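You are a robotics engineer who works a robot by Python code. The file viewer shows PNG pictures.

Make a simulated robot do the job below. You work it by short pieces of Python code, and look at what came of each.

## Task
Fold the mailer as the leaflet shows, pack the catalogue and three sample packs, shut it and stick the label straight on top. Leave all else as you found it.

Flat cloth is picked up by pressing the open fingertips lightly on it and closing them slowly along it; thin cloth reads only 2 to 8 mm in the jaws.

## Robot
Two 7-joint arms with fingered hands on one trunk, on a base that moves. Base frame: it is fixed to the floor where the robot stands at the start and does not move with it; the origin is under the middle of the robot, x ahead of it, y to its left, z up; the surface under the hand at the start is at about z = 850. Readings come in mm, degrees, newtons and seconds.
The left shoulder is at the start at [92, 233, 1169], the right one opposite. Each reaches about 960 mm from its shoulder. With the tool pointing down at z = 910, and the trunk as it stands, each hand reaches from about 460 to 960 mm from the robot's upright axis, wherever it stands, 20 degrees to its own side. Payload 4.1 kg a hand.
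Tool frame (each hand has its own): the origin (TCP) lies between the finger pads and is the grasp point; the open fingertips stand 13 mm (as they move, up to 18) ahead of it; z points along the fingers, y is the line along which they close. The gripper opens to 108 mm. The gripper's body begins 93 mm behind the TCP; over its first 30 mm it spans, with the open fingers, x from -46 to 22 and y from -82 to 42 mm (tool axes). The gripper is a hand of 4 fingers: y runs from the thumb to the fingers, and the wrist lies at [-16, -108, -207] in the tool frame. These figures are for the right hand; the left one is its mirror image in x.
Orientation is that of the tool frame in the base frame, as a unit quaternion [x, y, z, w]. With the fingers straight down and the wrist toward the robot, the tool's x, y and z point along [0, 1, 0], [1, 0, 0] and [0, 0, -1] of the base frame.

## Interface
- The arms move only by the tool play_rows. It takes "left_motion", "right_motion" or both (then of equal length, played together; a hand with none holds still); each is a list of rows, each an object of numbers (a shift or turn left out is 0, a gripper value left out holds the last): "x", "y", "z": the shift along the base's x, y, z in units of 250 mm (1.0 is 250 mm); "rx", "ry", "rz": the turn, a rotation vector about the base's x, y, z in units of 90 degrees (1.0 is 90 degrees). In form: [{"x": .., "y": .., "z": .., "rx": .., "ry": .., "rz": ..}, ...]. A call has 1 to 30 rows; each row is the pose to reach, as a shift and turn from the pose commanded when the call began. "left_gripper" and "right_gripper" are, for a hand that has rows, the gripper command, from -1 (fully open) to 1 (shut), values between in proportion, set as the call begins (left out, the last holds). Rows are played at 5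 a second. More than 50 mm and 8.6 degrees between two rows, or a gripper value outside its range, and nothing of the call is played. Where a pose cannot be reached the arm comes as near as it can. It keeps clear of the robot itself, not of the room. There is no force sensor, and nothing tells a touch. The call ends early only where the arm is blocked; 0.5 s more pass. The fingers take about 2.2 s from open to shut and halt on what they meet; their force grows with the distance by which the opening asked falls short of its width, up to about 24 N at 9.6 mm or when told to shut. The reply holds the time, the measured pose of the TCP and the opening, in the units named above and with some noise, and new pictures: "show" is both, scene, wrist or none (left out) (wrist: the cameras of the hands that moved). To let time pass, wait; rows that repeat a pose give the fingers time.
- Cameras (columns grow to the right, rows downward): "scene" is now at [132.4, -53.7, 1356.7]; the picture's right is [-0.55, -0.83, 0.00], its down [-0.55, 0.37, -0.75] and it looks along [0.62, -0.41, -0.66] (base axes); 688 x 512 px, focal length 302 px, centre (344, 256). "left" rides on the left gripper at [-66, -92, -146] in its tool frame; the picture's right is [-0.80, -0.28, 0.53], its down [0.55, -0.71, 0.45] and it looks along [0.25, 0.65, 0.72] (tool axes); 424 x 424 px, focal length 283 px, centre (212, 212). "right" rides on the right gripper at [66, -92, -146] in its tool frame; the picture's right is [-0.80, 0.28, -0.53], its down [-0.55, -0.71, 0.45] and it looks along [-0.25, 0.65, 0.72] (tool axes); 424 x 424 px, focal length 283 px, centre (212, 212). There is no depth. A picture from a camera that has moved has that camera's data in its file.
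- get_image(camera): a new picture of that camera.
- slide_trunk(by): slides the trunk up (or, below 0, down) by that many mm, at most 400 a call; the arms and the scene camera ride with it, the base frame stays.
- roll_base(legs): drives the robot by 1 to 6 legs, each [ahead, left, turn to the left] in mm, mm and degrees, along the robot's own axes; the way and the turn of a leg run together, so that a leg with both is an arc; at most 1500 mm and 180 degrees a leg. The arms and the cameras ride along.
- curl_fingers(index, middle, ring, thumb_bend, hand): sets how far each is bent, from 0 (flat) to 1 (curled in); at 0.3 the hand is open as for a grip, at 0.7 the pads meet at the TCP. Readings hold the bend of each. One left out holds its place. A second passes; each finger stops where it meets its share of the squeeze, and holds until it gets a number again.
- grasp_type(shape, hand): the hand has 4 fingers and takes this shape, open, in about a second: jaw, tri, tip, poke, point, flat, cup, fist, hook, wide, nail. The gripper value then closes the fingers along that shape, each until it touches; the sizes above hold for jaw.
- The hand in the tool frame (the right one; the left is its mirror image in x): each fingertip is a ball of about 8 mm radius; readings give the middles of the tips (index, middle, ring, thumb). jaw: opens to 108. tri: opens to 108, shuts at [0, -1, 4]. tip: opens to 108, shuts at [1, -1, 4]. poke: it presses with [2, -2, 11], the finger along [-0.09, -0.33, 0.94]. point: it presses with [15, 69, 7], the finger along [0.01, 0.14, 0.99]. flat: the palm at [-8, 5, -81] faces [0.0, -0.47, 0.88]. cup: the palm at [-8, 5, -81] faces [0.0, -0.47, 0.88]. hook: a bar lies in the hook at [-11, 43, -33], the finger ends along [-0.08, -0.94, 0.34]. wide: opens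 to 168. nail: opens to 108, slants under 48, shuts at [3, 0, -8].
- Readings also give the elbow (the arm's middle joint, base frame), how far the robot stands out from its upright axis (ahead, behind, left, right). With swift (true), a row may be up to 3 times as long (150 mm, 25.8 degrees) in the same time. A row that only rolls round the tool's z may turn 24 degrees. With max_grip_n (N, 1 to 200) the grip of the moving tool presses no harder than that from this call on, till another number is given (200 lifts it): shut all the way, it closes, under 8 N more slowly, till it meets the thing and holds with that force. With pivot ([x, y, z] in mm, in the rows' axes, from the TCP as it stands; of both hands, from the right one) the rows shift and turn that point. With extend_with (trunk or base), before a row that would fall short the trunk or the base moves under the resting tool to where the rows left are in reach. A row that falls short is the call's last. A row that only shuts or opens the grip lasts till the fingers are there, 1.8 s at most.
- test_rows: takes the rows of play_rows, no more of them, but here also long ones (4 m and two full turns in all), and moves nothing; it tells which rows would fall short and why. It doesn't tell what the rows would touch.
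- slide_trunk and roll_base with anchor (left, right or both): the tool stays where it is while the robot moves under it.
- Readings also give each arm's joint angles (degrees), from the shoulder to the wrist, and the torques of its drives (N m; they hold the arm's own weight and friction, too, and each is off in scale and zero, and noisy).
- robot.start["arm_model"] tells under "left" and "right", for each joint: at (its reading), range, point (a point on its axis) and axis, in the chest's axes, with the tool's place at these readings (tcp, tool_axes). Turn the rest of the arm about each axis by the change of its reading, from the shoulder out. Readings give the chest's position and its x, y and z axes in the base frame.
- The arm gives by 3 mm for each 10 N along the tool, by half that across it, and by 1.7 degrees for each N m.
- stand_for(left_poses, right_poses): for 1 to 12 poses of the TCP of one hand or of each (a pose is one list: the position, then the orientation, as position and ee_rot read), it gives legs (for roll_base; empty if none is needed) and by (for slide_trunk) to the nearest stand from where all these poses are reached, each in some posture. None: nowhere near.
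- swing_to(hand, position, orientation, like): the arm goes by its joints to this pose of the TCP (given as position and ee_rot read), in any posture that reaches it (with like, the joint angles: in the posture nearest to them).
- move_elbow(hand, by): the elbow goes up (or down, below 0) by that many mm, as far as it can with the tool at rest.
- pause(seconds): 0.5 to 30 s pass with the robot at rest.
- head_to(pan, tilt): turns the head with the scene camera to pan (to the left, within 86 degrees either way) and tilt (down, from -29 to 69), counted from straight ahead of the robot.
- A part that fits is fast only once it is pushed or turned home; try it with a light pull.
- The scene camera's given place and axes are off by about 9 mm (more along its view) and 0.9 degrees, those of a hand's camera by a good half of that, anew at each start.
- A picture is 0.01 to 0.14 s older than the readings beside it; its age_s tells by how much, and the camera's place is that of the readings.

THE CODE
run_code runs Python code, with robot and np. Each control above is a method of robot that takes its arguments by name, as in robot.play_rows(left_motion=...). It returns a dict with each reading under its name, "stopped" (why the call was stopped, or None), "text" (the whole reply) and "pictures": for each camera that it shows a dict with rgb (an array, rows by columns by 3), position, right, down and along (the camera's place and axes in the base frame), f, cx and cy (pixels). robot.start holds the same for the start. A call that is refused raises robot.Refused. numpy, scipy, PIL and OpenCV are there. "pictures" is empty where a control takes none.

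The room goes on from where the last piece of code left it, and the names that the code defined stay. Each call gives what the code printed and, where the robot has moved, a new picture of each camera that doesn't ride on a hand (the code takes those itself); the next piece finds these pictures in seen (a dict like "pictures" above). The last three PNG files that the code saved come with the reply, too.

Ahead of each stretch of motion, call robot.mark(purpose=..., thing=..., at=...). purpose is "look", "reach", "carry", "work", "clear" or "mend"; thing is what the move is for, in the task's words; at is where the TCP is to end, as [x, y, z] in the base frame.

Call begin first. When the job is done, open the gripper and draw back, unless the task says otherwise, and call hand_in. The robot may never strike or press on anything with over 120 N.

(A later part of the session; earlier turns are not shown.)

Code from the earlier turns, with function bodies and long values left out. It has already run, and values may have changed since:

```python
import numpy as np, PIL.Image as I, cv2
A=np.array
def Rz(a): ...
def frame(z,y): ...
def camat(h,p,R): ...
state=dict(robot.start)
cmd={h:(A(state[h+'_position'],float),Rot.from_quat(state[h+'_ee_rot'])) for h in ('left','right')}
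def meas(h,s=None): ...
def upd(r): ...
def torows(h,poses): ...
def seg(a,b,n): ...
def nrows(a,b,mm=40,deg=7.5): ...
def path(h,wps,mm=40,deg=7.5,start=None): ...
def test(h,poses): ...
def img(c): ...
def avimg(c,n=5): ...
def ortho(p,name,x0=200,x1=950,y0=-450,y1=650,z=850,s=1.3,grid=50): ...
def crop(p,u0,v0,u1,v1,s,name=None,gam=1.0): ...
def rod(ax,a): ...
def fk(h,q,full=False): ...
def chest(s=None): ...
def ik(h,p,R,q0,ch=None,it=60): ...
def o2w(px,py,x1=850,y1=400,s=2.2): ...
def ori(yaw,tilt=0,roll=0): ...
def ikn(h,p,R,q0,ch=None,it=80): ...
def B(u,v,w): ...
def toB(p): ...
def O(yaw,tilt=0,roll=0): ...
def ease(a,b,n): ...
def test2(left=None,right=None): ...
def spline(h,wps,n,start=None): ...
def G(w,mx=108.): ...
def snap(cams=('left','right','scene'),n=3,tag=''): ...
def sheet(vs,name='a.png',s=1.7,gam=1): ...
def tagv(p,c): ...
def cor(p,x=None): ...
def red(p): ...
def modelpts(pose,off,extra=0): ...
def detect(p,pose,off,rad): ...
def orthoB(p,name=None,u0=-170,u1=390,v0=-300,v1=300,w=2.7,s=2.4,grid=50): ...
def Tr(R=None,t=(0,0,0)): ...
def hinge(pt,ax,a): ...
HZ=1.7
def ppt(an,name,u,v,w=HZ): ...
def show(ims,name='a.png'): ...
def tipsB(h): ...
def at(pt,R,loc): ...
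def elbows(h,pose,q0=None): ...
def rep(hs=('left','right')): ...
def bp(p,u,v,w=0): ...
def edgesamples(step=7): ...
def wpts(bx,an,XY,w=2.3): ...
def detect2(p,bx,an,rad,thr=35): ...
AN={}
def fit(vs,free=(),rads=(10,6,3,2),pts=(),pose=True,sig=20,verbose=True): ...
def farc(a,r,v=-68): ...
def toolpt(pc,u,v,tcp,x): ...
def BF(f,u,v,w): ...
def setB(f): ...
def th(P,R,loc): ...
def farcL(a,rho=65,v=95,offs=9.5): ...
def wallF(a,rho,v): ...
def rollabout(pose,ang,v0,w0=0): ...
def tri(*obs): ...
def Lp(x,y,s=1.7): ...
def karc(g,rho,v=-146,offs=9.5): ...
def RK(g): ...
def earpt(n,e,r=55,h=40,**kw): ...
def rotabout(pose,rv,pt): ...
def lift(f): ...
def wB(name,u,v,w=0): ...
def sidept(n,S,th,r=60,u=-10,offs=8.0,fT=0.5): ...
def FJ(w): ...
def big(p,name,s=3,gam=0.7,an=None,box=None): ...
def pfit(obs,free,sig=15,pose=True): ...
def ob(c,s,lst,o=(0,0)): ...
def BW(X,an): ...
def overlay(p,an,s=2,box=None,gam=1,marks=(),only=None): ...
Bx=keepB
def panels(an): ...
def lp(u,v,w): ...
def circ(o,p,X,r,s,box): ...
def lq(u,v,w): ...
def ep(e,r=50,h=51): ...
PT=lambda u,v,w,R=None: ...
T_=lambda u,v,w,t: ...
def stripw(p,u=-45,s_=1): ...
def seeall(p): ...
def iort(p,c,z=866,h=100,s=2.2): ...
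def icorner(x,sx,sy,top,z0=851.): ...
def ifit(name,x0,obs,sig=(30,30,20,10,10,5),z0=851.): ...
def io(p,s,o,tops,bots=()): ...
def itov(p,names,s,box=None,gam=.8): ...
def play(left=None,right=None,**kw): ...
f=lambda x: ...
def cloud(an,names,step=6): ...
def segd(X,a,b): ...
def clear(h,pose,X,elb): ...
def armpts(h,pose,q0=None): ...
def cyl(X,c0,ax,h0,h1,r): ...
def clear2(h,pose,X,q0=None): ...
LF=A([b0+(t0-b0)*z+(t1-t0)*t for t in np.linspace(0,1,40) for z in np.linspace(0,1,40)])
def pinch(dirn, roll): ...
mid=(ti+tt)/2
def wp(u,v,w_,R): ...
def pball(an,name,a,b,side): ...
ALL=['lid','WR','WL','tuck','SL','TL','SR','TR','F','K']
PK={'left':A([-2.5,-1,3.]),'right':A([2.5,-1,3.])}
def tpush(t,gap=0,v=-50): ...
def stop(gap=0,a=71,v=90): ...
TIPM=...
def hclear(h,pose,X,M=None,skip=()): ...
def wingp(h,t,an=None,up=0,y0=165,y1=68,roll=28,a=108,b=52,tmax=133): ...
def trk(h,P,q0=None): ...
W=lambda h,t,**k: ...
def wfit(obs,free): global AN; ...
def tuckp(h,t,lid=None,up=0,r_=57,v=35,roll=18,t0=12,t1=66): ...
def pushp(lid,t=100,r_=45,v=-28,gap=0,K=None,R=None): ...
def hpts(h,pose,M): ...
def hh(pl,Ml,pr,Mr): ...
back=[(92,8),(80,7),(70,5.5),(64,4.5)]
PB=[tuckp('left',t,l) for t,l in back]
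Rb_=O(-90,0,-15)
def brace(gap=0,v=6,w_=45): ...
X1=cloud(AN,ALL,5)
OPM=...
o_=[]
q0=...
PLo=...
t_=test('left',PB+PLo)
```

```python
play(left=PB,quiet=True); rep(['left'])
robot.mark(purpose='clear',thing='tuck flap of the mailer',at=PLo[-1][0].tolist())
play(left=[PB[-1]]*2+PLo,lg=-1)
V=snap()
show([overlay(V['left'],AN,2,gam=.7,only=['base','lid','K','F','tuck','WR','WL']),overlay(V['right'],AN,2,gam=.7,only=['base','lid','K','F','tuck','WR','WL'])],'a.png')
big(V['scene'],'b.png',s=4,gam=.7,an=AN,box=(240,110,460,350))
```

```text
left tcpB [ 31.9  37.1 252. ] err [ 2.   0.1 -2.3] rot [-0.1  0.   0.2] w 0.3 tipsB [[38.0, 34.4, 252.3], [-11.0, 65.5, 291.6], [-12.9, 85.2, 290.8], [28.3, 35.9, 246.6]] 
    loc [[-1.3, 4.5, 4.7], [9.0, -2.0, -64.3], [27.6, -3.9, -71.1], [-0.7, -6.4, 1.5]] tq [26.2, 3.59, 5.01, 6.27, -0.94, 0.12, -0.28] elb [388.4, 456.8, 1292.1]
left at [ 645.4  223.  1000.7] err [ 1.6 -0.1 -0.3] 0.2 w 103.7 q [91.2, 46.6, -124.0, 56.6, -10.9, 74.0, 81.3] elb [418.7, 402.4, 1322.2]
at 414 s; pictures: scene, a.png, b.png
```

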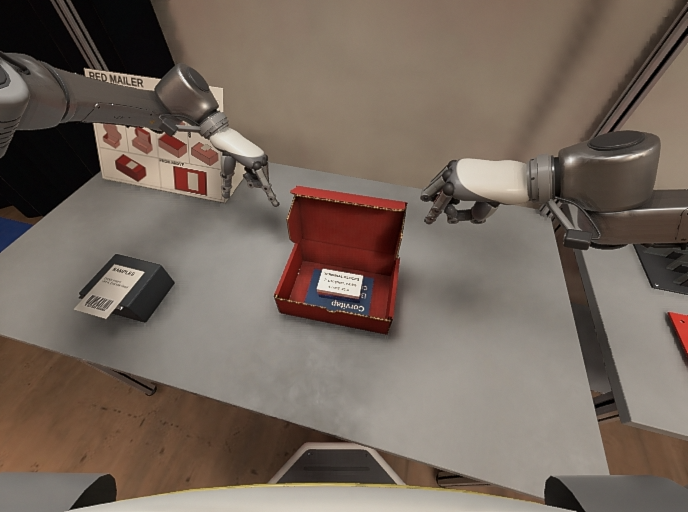

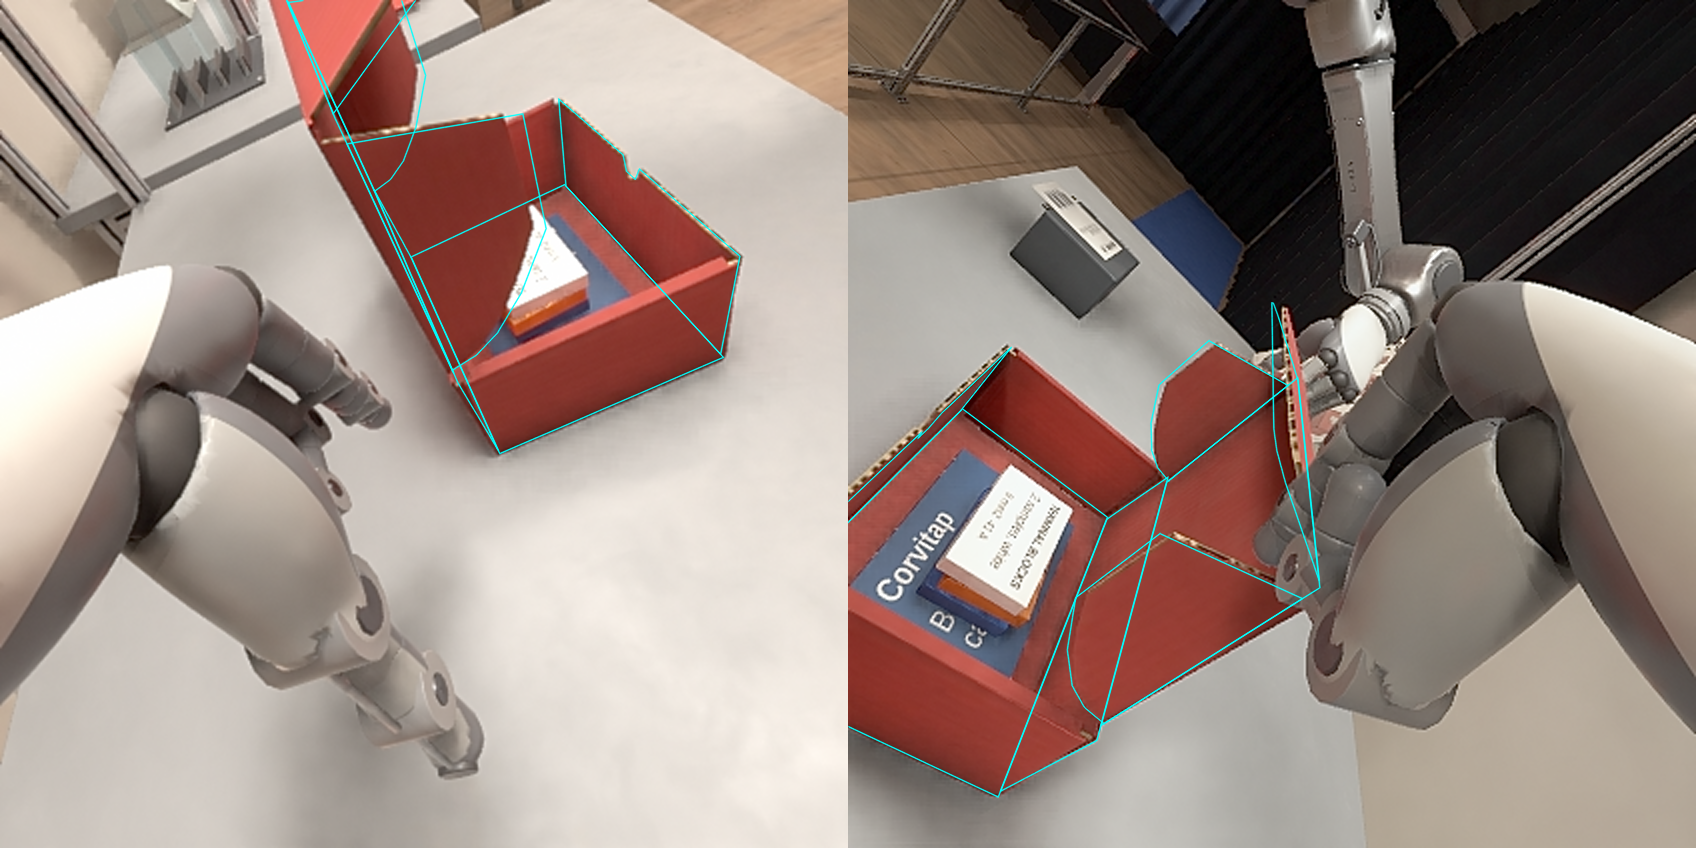

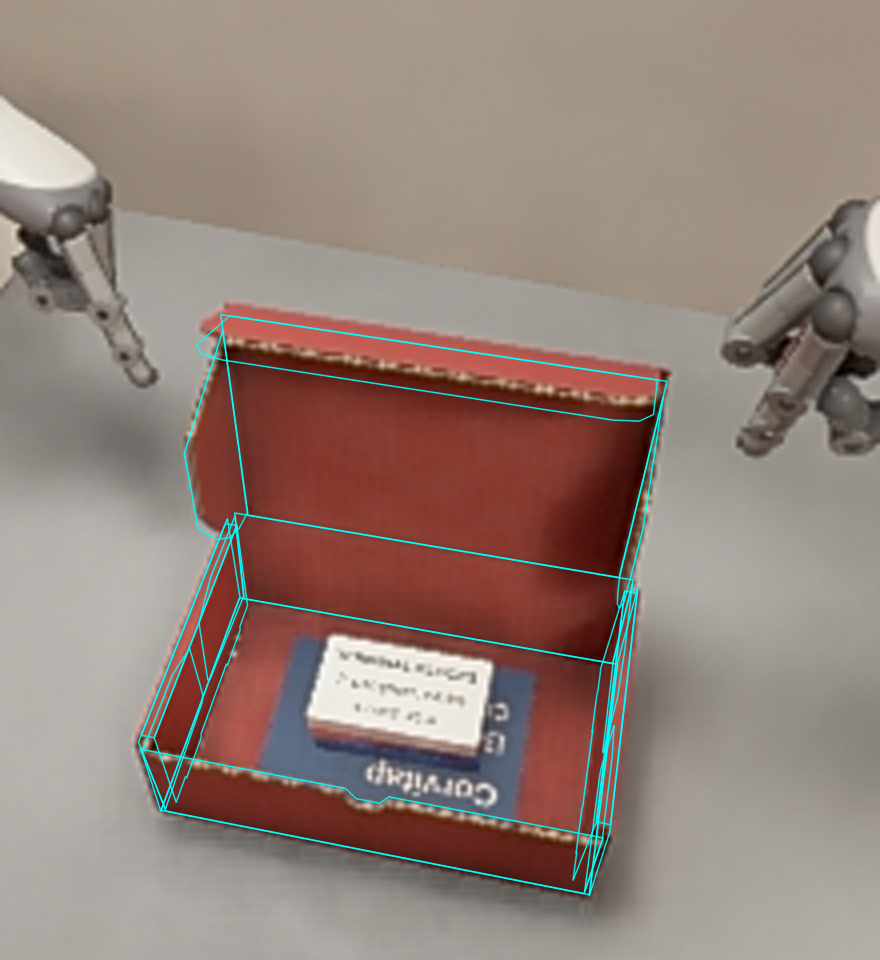

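```python
obs=ob('left',2,[('WL',(271,177),(503,117)),('WL',(291,109.5),(325,141)),('lid',(301,109.5),(307,120)),('base',(77,120.5),(499,454)),('base',(-77,120.5),(724,357)),('F',(-152.8,117.5),(740,258)),('F',(-152.8,-117.5),(559,99))])
obs+=ob('right',2,[('WR',(271,-177),(325,535)),('WL',(271,177),(371,343)),('tuck',(369,92),(435,308)),('base',(77,-120.5),(150,796)),('K',(152.5,-117.5),(250,738))])
obs+=ob('scene',4,[('tuck',(371,-86),(632,403)),('lid',(301,-109.5),(668,373))],(240,110))
pfit(obs,['F','K','lid','tuck','WL','WR'],sig=5)
KK=AN['K']
def closep(psi,t,r_=52,gap=0,v=0,K=None):
    K=K or KK; an={**AN,'tuck':t,'lid':psi+90-K,'K':K}
    sl=psi+t-90; f=np.clip((sl+25)/95,0,1); R=O(88-6*f,26-2*f,4-50*f)
    return th(BW(ppt(an,'tuck',301+r_,v,HZ-9-gap)[None],an)[0],R,PK['right']),an
psi0=AN['lid']+KK-90; t0=AN['tuck']; print(psi0,t0)
CL=[(psi0,t0),(5,t0+3),(15,t0+5),(25,t0+8),(35,t0+12),(44,t0+17),(52,88),(58,95),(63,97),(68,97)]
for dz in (0,100):
    q0=None
    for psi,t in CL:
        p,an=closep(psi,t); Xt=cloud(an,ALL,5); q0,er=ik('right',p[0]-[0,0,dz],p[1],q0 if q0 is not None else state['right_joint angles'])
        if dz==0: print(round(psi),toB(p[0]).round(),'tip',toB(BW(ppt(an,'tuck',371,0)[None],an)[0]).round(),hclear('right',p,Xt),hclear('left',brace(),Xt,OPM,('it','tt')),q0.round(),round(er))
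    P=spline('right',[closep(psi0,t0,gap=30)[0]],6)+[closep(*c_)[0] for c_ in CL]
    print(dz,test('right',[(p-[0,0,dz*min(1,(i+1)/3)],R) for i,(p,R) in enumerate(P)])[:150])
```

```text
box [493.3, 9.8, -9.7] {'F': 86.8, 'K': 84.5, 'lid': 2.4, 'tuck': 65.4, 'WL': 88.9, 'WR': 91.7} res [0.9, 6.5, 5.9, 0.8, 0.7, 0.4, 0.7, 1.0, 0.9, 1.5, 0.8, 1.9, 4.0, 0.3]
-3.0772210815650425 65.4154514236815
-3 [ 52.  -0. 261.] tip [ 30.   0. 258.] ('tk', 15) ('cam', -10) [  90.   64. -104.  116.    8.   11.   81.] 0
5 [ 26.  -1. 252.] tip [  4.  -0. 245.] ('tk', 15) ('cam', -10) [  87.   66. -102.  124.    5.    0.   79.] 0
15 [ -4.  -1. 238.] tip [-25.   0. 227.] ('tk', 15) ('cam', -11) [ 82.  66. -99. 132.  -1. -14.  78.] 0
25 [-30.  -1. 217.] tip [-48.   0. 202.] ('tk', 16) ('idip', -4) [  77.   63. -100.  139.   -8.  -30.   77.] 0
35 [-52.  -1. 191.] tip [-66.  -0. 173.] ('tk', 17) ('idip', -4) [  84.   56. -115.  141.  -24.  -47.   89.] 0
44 [-66.  -1. 165.] tip [-76.   0. 143.] ('tk', 18) ('idip', -4) [  98.   41. -137.  141.  -33.  -70.  105.] 0
52 [-74.  -1. 139.] tip [-78.  -0. 115.] ('dip', 19) ('idip', -4) [  95.   30. -141.  140.  -31.  -87.  102.] 0
58 [-74.  -1. 118.] tip [-74.   0.  94.] ('dip', 18) ('idip', -4) [  90.   24. -141.  138.  -30.  -99.   97.] 0
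63 [-75.  -1. 103.] tip [-73.   0.  79.] ('dip', 17) ('idip', -4) [  87.   21. -141.  136.  -29. -104.   95.] 0
68 [-77.  -1.  89.] tip [-72.  -0.  66.] ('dip', 15) ('idip', -4) [  85.   20. -142.  134.  -29. -104.   95.] 0
0 every row is in reach
right fingertips at the last pose, as now bent (base frame): [[419.0, 23.0, 937.0], [383.0, 11.0, 978.0], [384.0, -1.0, 993.0], 
100 every row is in reach
right fingertips at the last pose, as now bent (base frame): [[419.0, 23.0, 837.0], [383.0, 11.0, 878.0], [384.0, -1.0, 893.0],
at 414 s; pictures: scene
```

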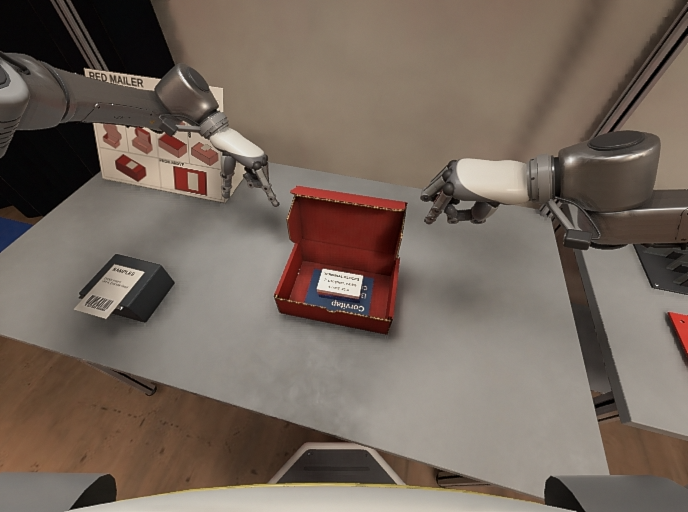

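```python
Rb_=Rz(Bx['yaw'])*pinch(-90,-18)
def brace(gap=0,v=4,w_=45): return th(B(76.3+w_*np.tan(np.radians(5))+9+gap,v,w_),Rb_,mid)
robot.mark(purpose='reach',thing='tuck flap of the mailer',at=closep(psi0,t0,57)[0][0].tolist())
m0={h:meas(h)[0] for h in ('left','right')}
upd(robot.slide_trunk(by=70))
for h in ('left','right'):
    t=robot.test_rows(**{h+'_motion':[dict(x=0.0)]}); T=A(t[h+' fingertips at the last pose, as now bent (base frame)'],float)
    p,R=meas(h); off=(T-(p+R.apply(A(state[h+'_fingertips'])))).mean(0); print(h,(p-m0[h]).round(1),off.round(1),(p+off-cmd[h][0]).round(1)); cmd[h]=(p+off,cmd[h][1])
PR=spline('right',[closep(psi0-1,t0,57,gap=42,v=-40)[0],closep(psi0-1,t0,57,gap=14)[0],closep(psi0-1,t0,57,gap=2)[0]],9)
PL=spline('left',[brace(45,170,95)],9)
X1=cloud(AN,ALL,5); print([hclear('left',p,X1,OPM) for p in PL[::2]+PL[-1:]],[hclear('right',p,X1) for p in PR[::2]])
play(left=PL,right=PR); rep(['right'])
V=snap()
show([overlay(V['left'],AN,2,gam=.7,only=['base','lid','K','F','tuck','WR','WL']),overlay(V['right'],AN,2,gam=.7,only=['base','lid','K','F','tuck','WR','WL'])],'a.png')
```

```text
left [ 0.2  0.7 68.4] [-0.4 -1.5  0.9] [ 1.4 -0.8 69. ]
right [ 0.7 -0.4 67.9] [-1.   0.3  1.2] [ 0.   0.  69.1]
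[('idip', 54), ('idip', 46), ('idip', 41), ('it', 42), ('it', 46), ('it', 46)] [('dip', 82), ('dip', 69), ('tk', 64), ('tk', 47), ('tk', 20)]
left at [657.4 153.7 949.5] err [ 0.3 -0.3 -0.2] 0.1 w 103.7 q [78.9, 29.7, -123.7, 36.8, -7.4, 75.2, 81.4] elb [441.6, 324.2, 1281.6]
right at [ 5.4500e+02 -3.0000e-01  1.1173e+03] err [ 0.4 -0.8  0.7] 0.3 w 0.2 q [79.6, 61.8, -100.6, 115.3, 7.6, 7.8, 73.0] elb [393.1, -476.8, 1368.9]
right tcpB [ 52.6  -1.2 266.3] err [ 0.5 -0.7  0.7] rot [ 0.2 -0.2 -0.1] w 0.2 tipsB [[51.4, 0.2, 263.7], [65.2, -28.0, 309.2], [82.6, -35.0, 314.4], [48.7, -22.9, 305.0]] 
    loc [[1.1, 0.1, 3.0], [-10.2, -4.7, -50.9], [-27.2, -8.1, -59.6], [6.1, -2.5, -44.1]] tq [19.97, 9.61, 9.06, 2.5, 0.02, 0.2, 0.01] elb [393.1, -476.8, 1368.9]
at 419 s; pictures: scene, a.png
```

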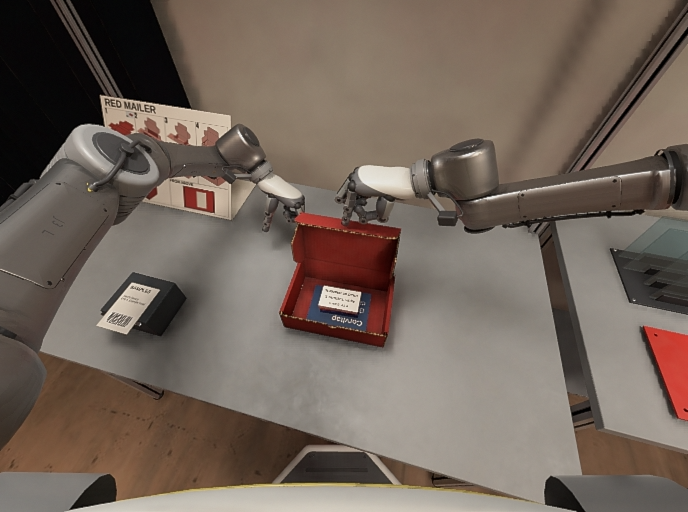

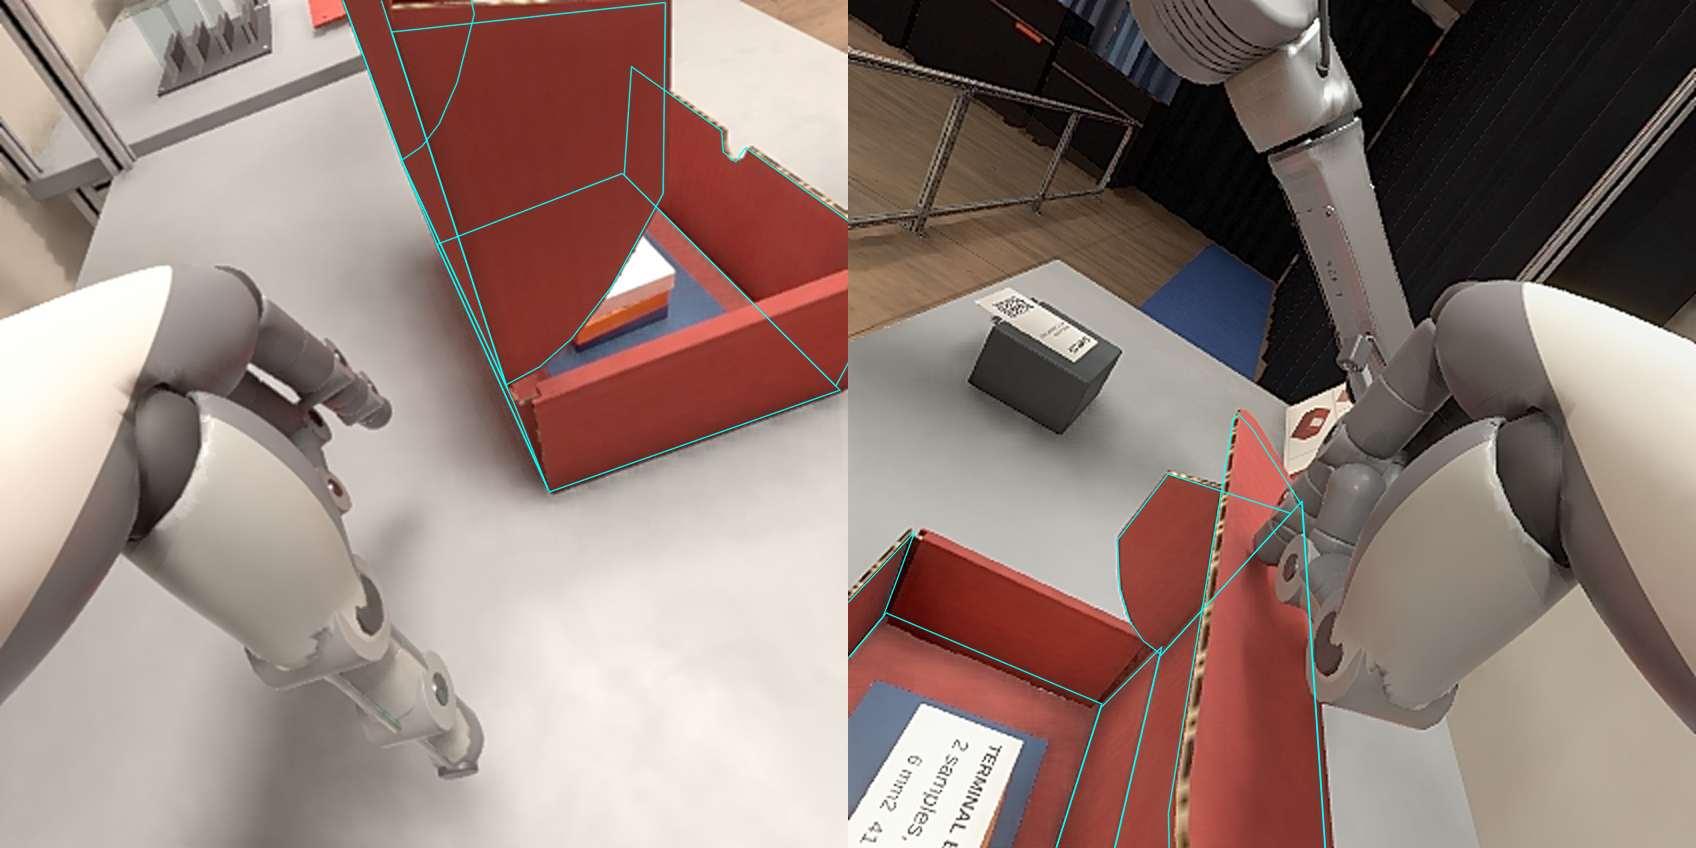

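```python
A1=[(-3,67,57,-0.5),(0,70,57,-1),(5,72,56.5,-1.3),(11,74,56,-1.6),(17,76,55.5,-2),(23,77,55,-2),(29,79,54.5,-2.3),(34,80,54,-2.5),(38,81,53.5,-2.6),(41,82,53,-2.8),(42,82,53,-2.8)]
PR=[closep(*a)[0] for a in A1]
PL=spline('left',[brace(40,110,70),brace(22,30,48),brace(2)],11)
print([hclear('left',p,cloud(closep(*a)[1],ALL,5),OPM,('it','tt'))[1] for p,a in zip(PL,A1)])
t_=robot.test_rows(left_motion=torows('left',PL),right_motion=torows('right',PR))['text']; print(t_[:150])
if t_.startswith('every'):
    robot.mark(purpose='work',thing='lid of the mailer',at=closep(68,97,50)[0][0].tolist())
    play(left=PL,right=PR,quiet=True); rep()
    V=snap(); an=closep(42,82)[1]
    show([overlay(V['left'],an,2,gam=.7,only=['base','lid','K','F','tuck','WR','WL']),overlay(V['right'],an,2,gam=.7,only=['base','lid','K','F','tuck','WR','WL'])],'a.png')
    big(V['scene'],'b.png',s=4,gam=.7,an=an,box=(240,150,460,370))
```

```text
[47, 47, 47, 45, 41, 38, 34, 28, 20, 11, 4]
every row is in reach
left fingertips at the last pose, as now bent (base frame): [[575.0, -60.0, 896.0], [607.0, 0.0, 945.0], [627.0, 2.0, 948.0], [5
left tcpB [89.3  5.2 49. ] err [-0.4  1.3  0.3] rot [-0.1  0.1 -0.1] w 103.7 tipsB [[91.5, -53.1, 44.6], [112.9, 10.4, 95.2], [132.5, 15.4, 98.3], [91.2, 67.2, 44.1]] 
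    loc [[-0.2, 58.3, 4.5], [8.4, -3.8, -51.3], [26.3, -7.5, -60.4], [7.3, -61.7, 3.0]] tq [39.91, 5.49, 5.31, 1.85, 0.74, 0.34, -0.3] elb [448.3, 276.9, 1274.5]
right tcpB [-62.9  -0.8 169.3] err [-0.5 -0.   2. ] rot [ 0.5 -0.1 -0.1] w 0.2 tipsB [[-62.4, 1.8, 166.9], [-79.5, -24.8, 212.5], [-69.4, -35.6, 225.0], [-89.5, -17.2, 200.9]] 
    loc [[1.3, 1.4, 3.0], [-10.2, -4.7, -50.9], [-27.2, -8.1, -59.6], [5.4, -3.7, -44.0]] tq [13.0, 8.57, 5.99, 5.87, -0.56, -0.4, -0.09] elb [354.3, -459.4, 1179.5]
at 422 s; pictures: scene, a.png, b.png
```

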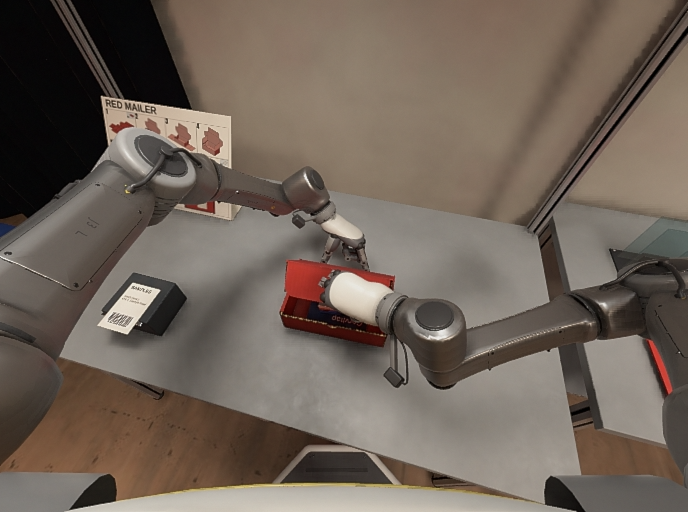

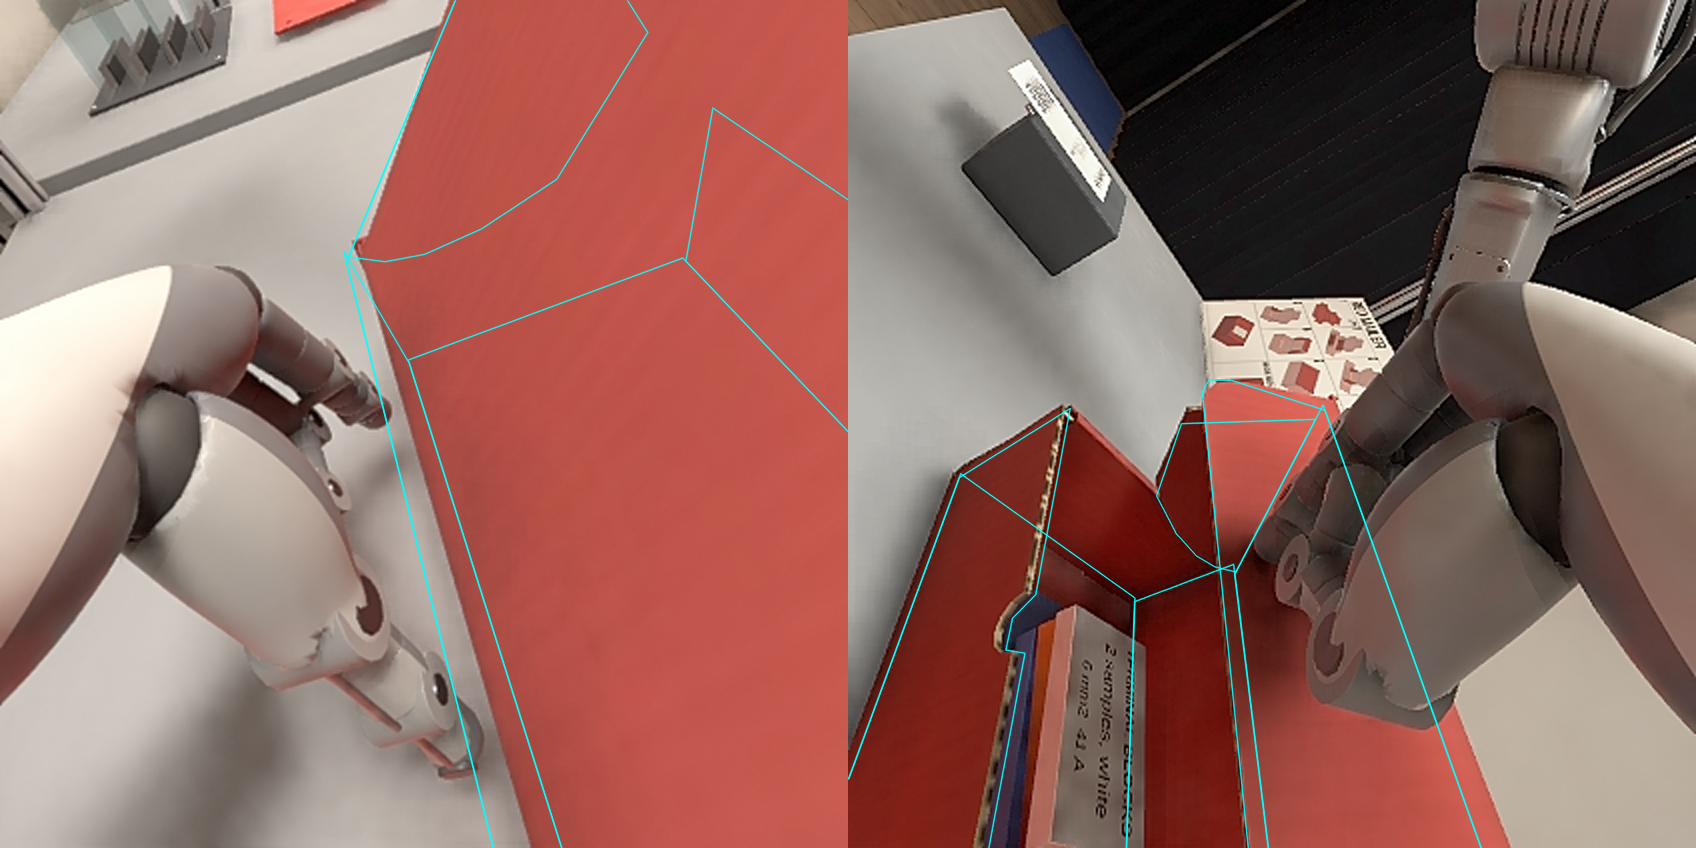

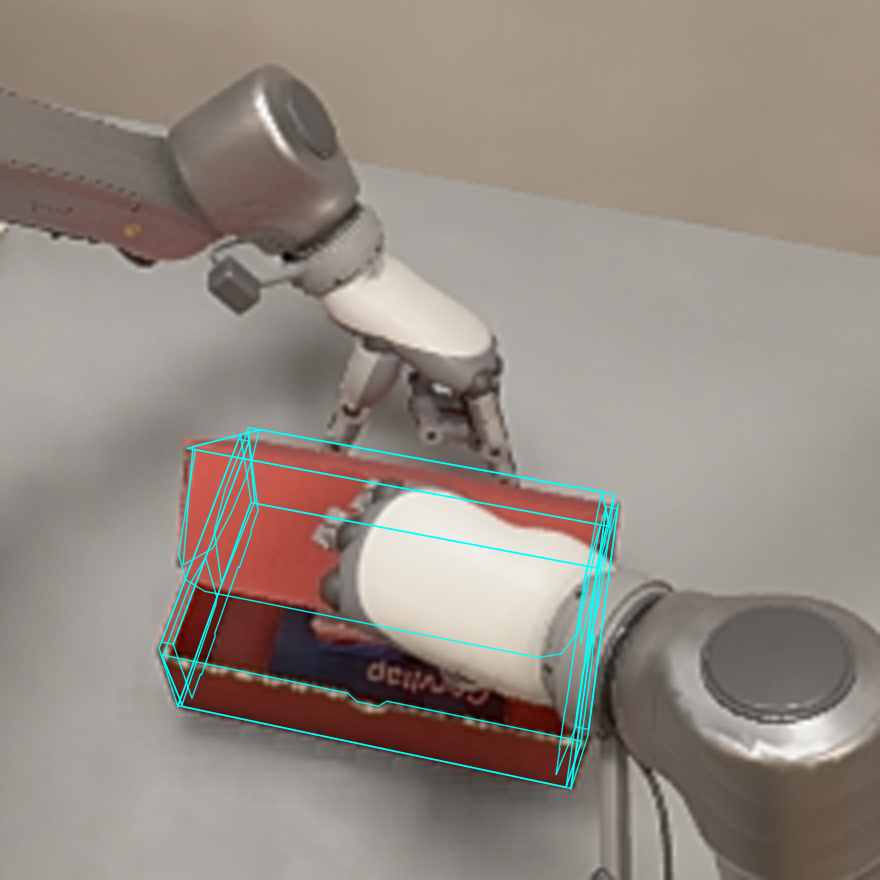

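```python
show([crop(V['right'],90,175,250,300,6,gam=.55),crop(V['scene'],360,255,410,355,8,gam=.6),crop(V['scene'],270,245,320,335,8,gam=.6)],'a.png')
AN.update(an); AN['K']=89; AN['lid']=41
obs=ob('left',2,[('K',(152.5,-117.5),(354,243))])
obs+=ob('right',2,[('base',(-77,120.5),(107,473)),('F',(-152.8,117.5),(217,407)),('lid',(301,109.5),(477,398)),('tuck',(369,92),(361,382))])
obs+=ob('scene',4,[('base',(-77,120.5),(181,708)),('base',(-77,-120.5),(570,789)),('lid',(301,109.5),(184,439))],(240,150))
pfit(obs,['F','K','lid','tuck'],sig=4)
print(toB(BW(A([ppt(AN,'lid',152.5,0),ppt(AN,'lid',301,0),ppt(AN,'tuck',371,0),ppt(AN,'F',-152.8,0)]),AN)).round(1))
M=panels(AN)['tuck'][0]; print('ball in tuck frame',(np.linalg.inv(M)@np.r_[tipsB('right')[0],1]).round(1),tipsB('left')[[0,3]].round(1))
show([overlay(V['left'],AN,2,gam=.7,only=['base','lid','K','F','tuck']),overlay(V['right'],AN,2,gam=.7,only=['base','lid','K','F','tuck','WL'])],'b.png')
```

```text
box [492.2, 8.9, -9.3] {'F': 85.8, 'K': 88.3, 'lid': 41.7, 'tuck': 85.0} res [1.7, 0.5, 0.3, 1.5, 0.5, 0.7, 1.0, 2.6]
[[ 78.5   0.   77.9]
 [-17.    0.  191.5]
 [-74.3  -0.  151.3]
 [-81.8  -0.   78. ]]
ball in tuck frame [351.5   3.4  -3.7   1. ] [[ 92.1 -52.6  44.6]
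 [ 92.7  67.6  44.1]]
at 422 s; pictures: a.png, b.png
```

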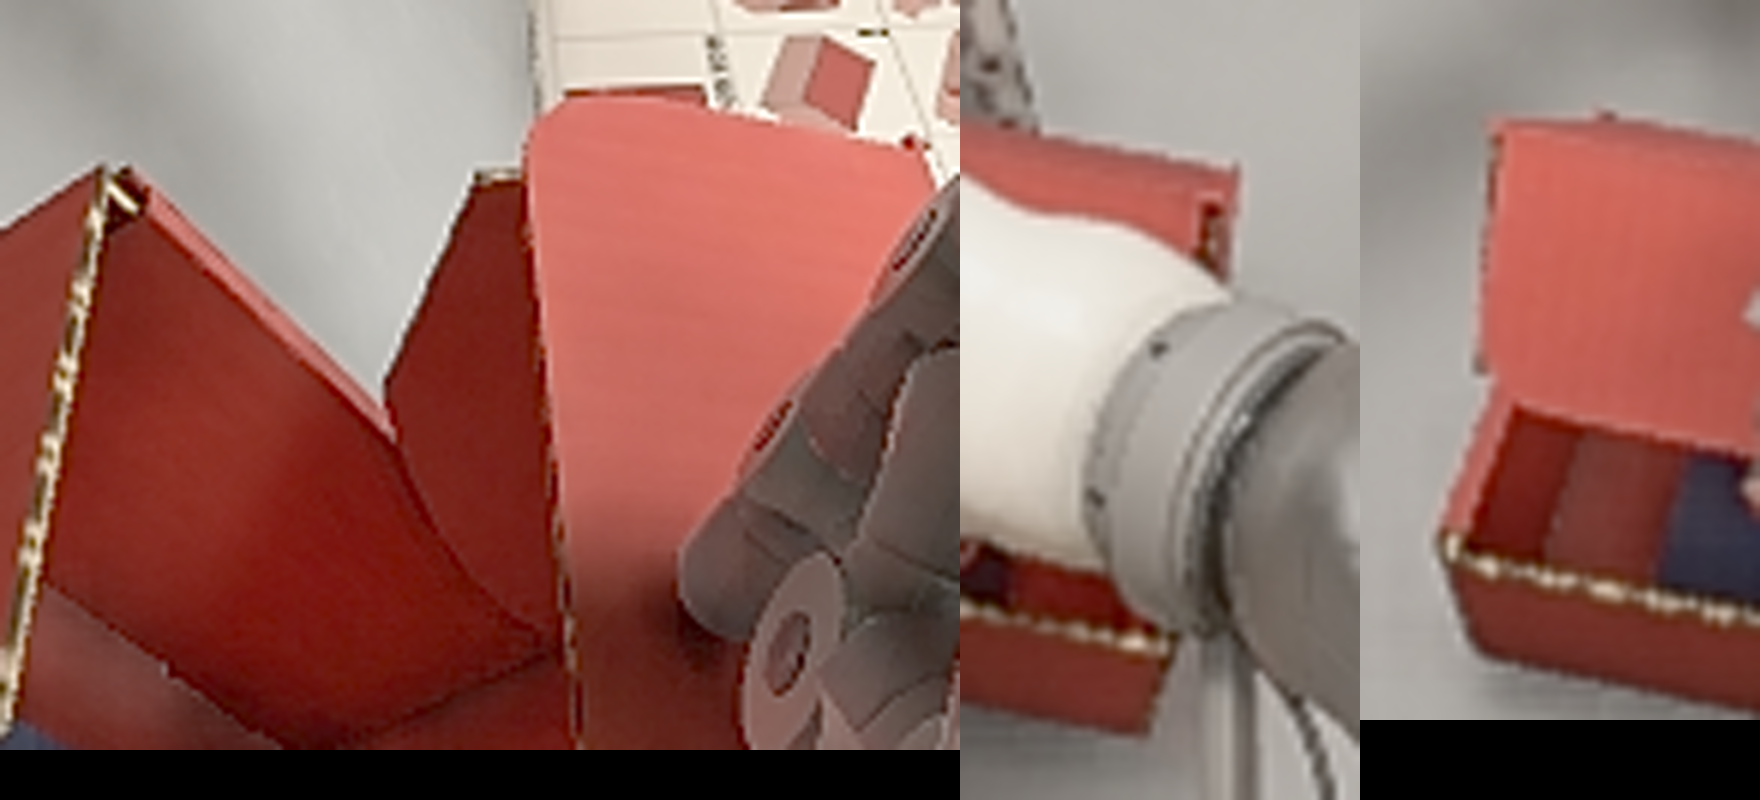

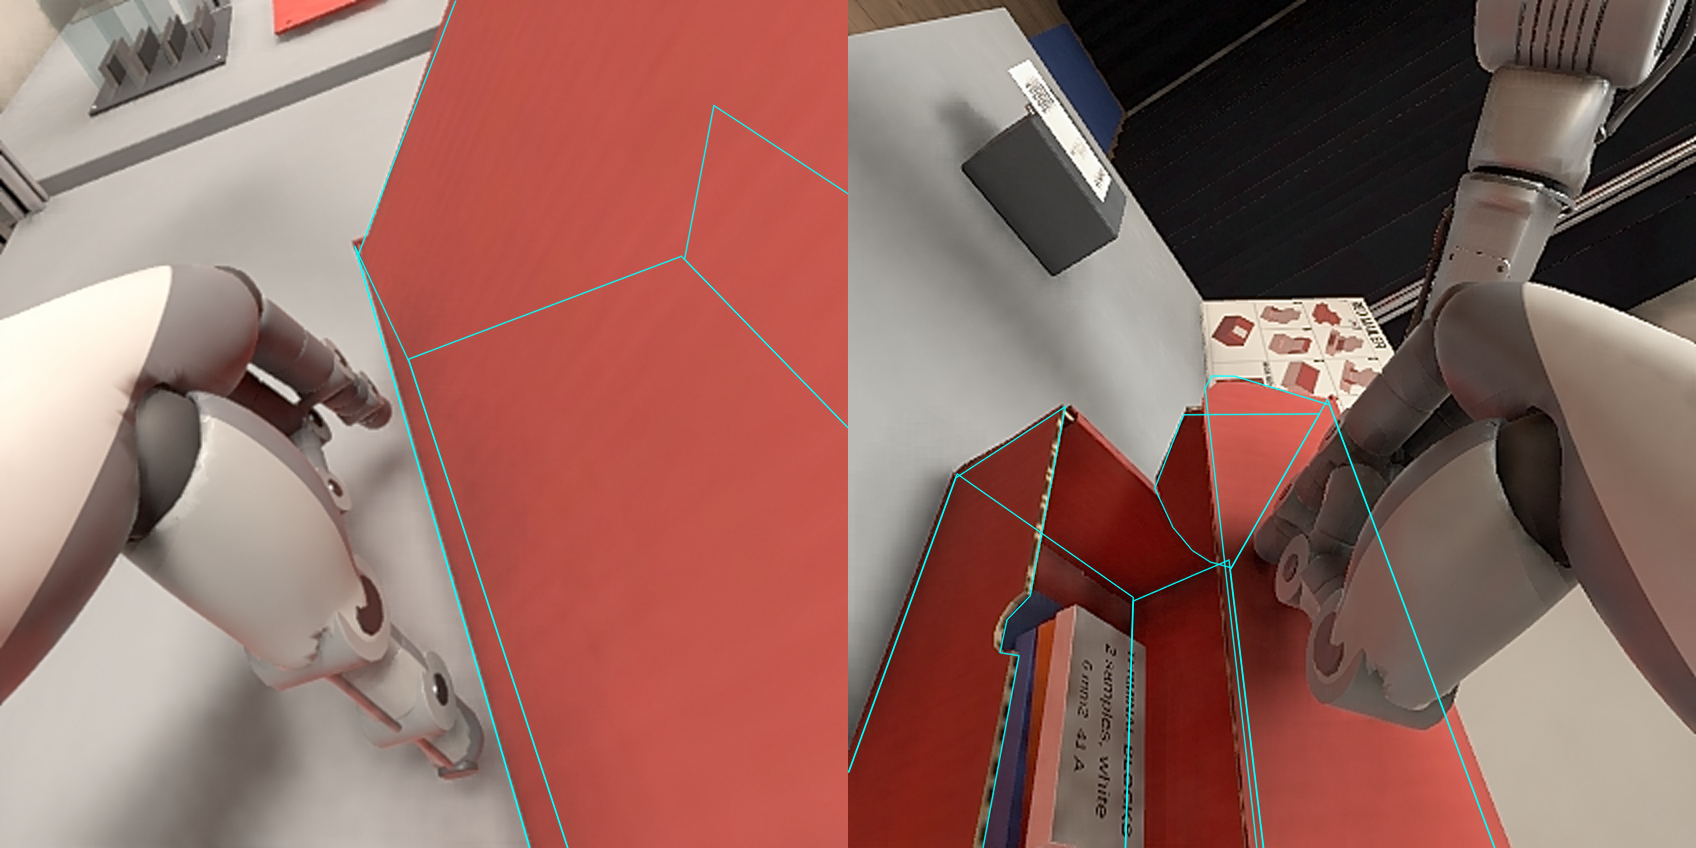

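```python
print('cmd ball',(np.linalg.inv(M)@np.r_[toB(cmd['right'][0]+cmd['right'][1].apply(PK['right'])),1]).round(1))
A2=[(43,85,50.5,-4.5),(46,87,50,-4.8),(49,90,49.5,-5.3),(52,93,49,-6),(55,95,48.5,-6.5),(56,96,48.5,-6.5)]
PR=[closep(*a,K=87.5)[0] for a in A2]
pl=cmd['left']; d_=Rz(Bx['yaw']).apply([-1,0,0])
PL=[(pl[0]+d_*k,pl[1]) for k in (3,5.5,6.5,7,7.5,7.5)]
print([toB(p[0]).round(1).tolist() for p in [cmd['right']]+PR])
play(left=PL,right=PR,quiet=True); rep()
V=snap(); an=closep(56,96,K=87.5)[1]
show([overlay(V['left'],an,2,gam=.7,only=['base','lid','K']),overlay(V['right'],an,2,gam=.7,only=['base','lid','F','tuck','WL'])],'a.png')
big(V['scene'],'b.png',s=5,gam=.7,an=an,box=(260,220,430,370))
```

```text
cmd ball [354.1   1.5  -1.2   1. ]
[[-61.4, 0.8, 167.3], [-63.6, -0.8, 162.8], [-66.2, -0.8, 153.9], [-67.5, -0.7, 144.3], [-67.9, -0.7, 134.8], [-68.6, -0.7, 126.2], [-68.7, -0.7, 123.2]]
left tcpB [84.6  5.7 49.1] err [1.4 1.4 0.4] rot [-0.1  0.1 -0.1] w 103.7 tipsB [[86.5, -52.6, 44.7], [108.3, 10.7, 95.3], [127.9, 15.6, 98.4], [87.0, 67.9, 44.6]] 
    loc [[-0.2, 58.3, 4.5], [8.4, -3.8, -51.3], [26.3, -7.5, -60.4], [7.2, -61.9, 2.6]] tq [40.06, 5.91, 5.42, 2.29, 0.71, 0.39, -0.24] elb [450.5, 285.0, 1282.8]
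right tcpB [-68.4  -2.4 124.6] err [ 0.3 -1.7  1.4] rot [ 0.4 -0.1  0.1] w 0.2 tipsB [[-69.4, -1.2, 120.4], [-97.5, -21.6, 163.3], [-92.0, -32.9, 178.1], [-103.5, -13.4, 149.6]] 
    loc [[3.7, -0.8, 2.4], [-10.2, -4.7, -50.9], [-27.2, -8.1, -59.6], [5.4, -3.7, -44.0]] tq [12.54, 5.5, 5.63, 8.48, -1.23, -0.28, -0.02] elb [331.3, -426.2, 1109.2]
at 424 s; pictures: scene, a.png, b.png
```

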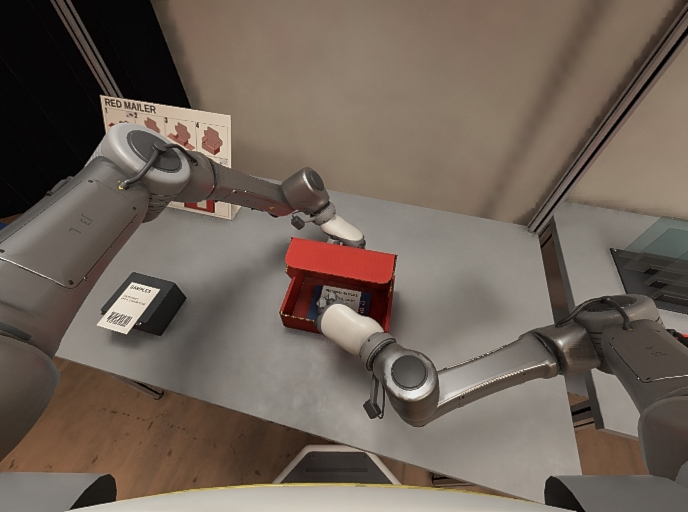

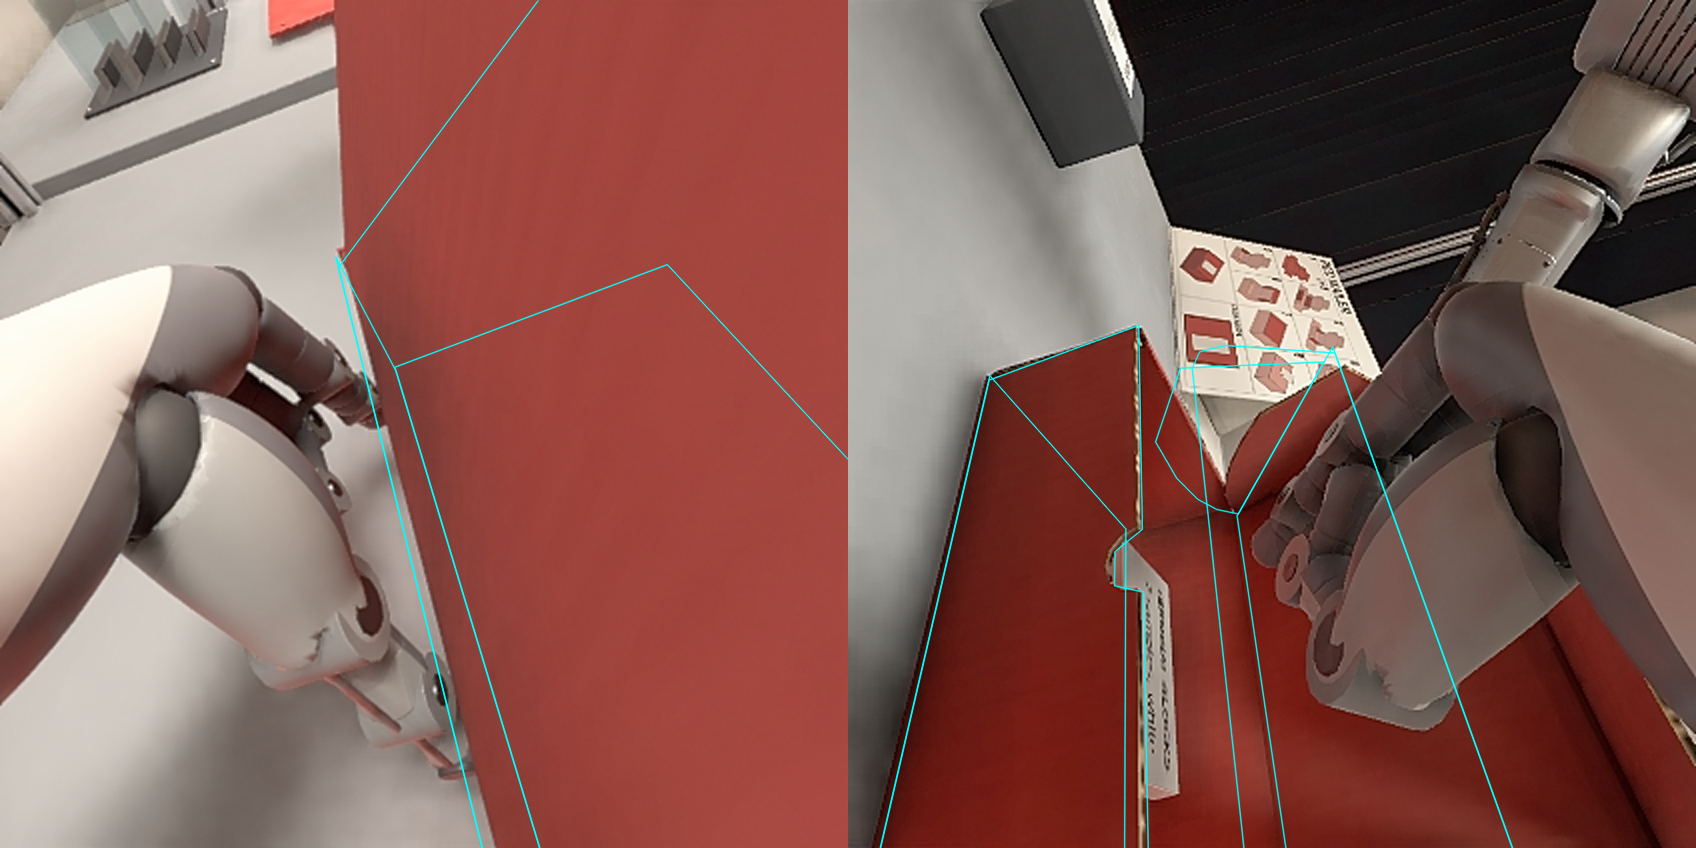

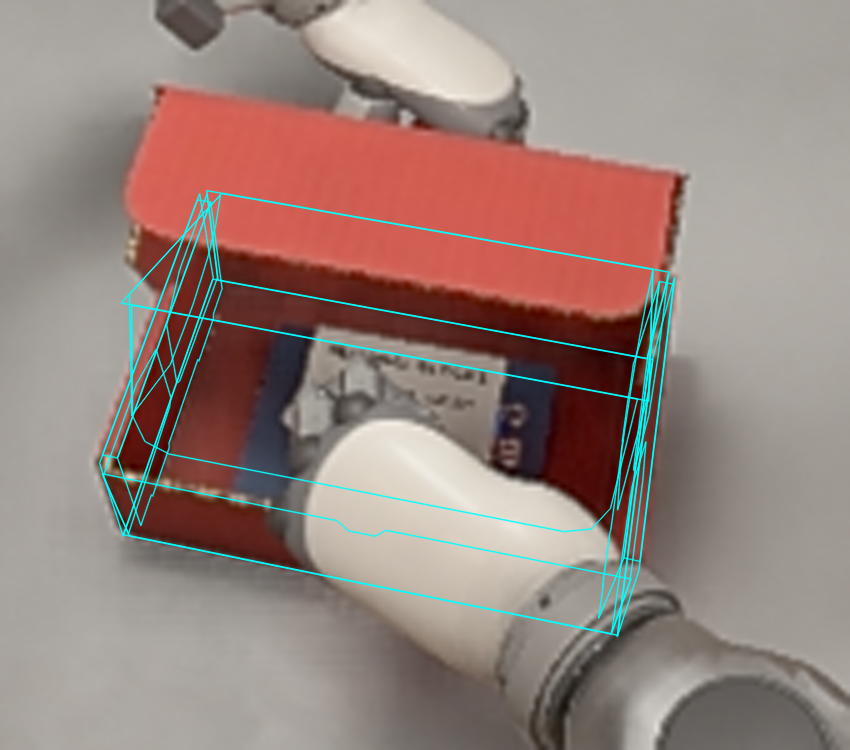

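```python
show([crop(V['scene'],265,225,415,335,8,gam=.6)],'a.png')
AN.update(lid=22,tuck=68,K=88)
obs=ob('left',2,[('K',(152.5,-117.5),(339,249))])
obs+=ob('right',2,[('base',(-77,120.5),(140,376)),('F',(-152.8,117.5),(290,326)),('WL',(271,177),(485,366)),('WL',(216,177),(413,412))])
obs+=ob('scene',5,[('base',(-77,120.5),(125,536)),('lid',(301,109.5),(157,88)),('lid',(301,-109.5),(686,175)),('tuck',(371,-86),(612,319)),('tuck',(371,86),(158,236)),('WL',(271,177),(130,262))],(260,220))
pfit(obs,['F','K','lid','tuck','WL'],sig=6)
show([overlay(V['scene'],AN,6,(265,225,415,335),gam=.6,only=['lid','tuck','WL','WR','TR','TL']),overlay(V['right'],AN,2,gam=.6,only=['base','lid','F','tuck','WL','WR'])],'b.png')
```

```text
box [491.5, 7.8, -9.4] {'F': 85.6, 'K': 88.4, 'lid': 22.0, 'tuck': 70.3, 'WL': 86.4} res [2.4, 0.2, 0.1, 5.9, 2.7, 0.2, 0.6, 1.4, 0.7, 0.9, 0.8]
at 424 s; pictures: a.png, b.png
```

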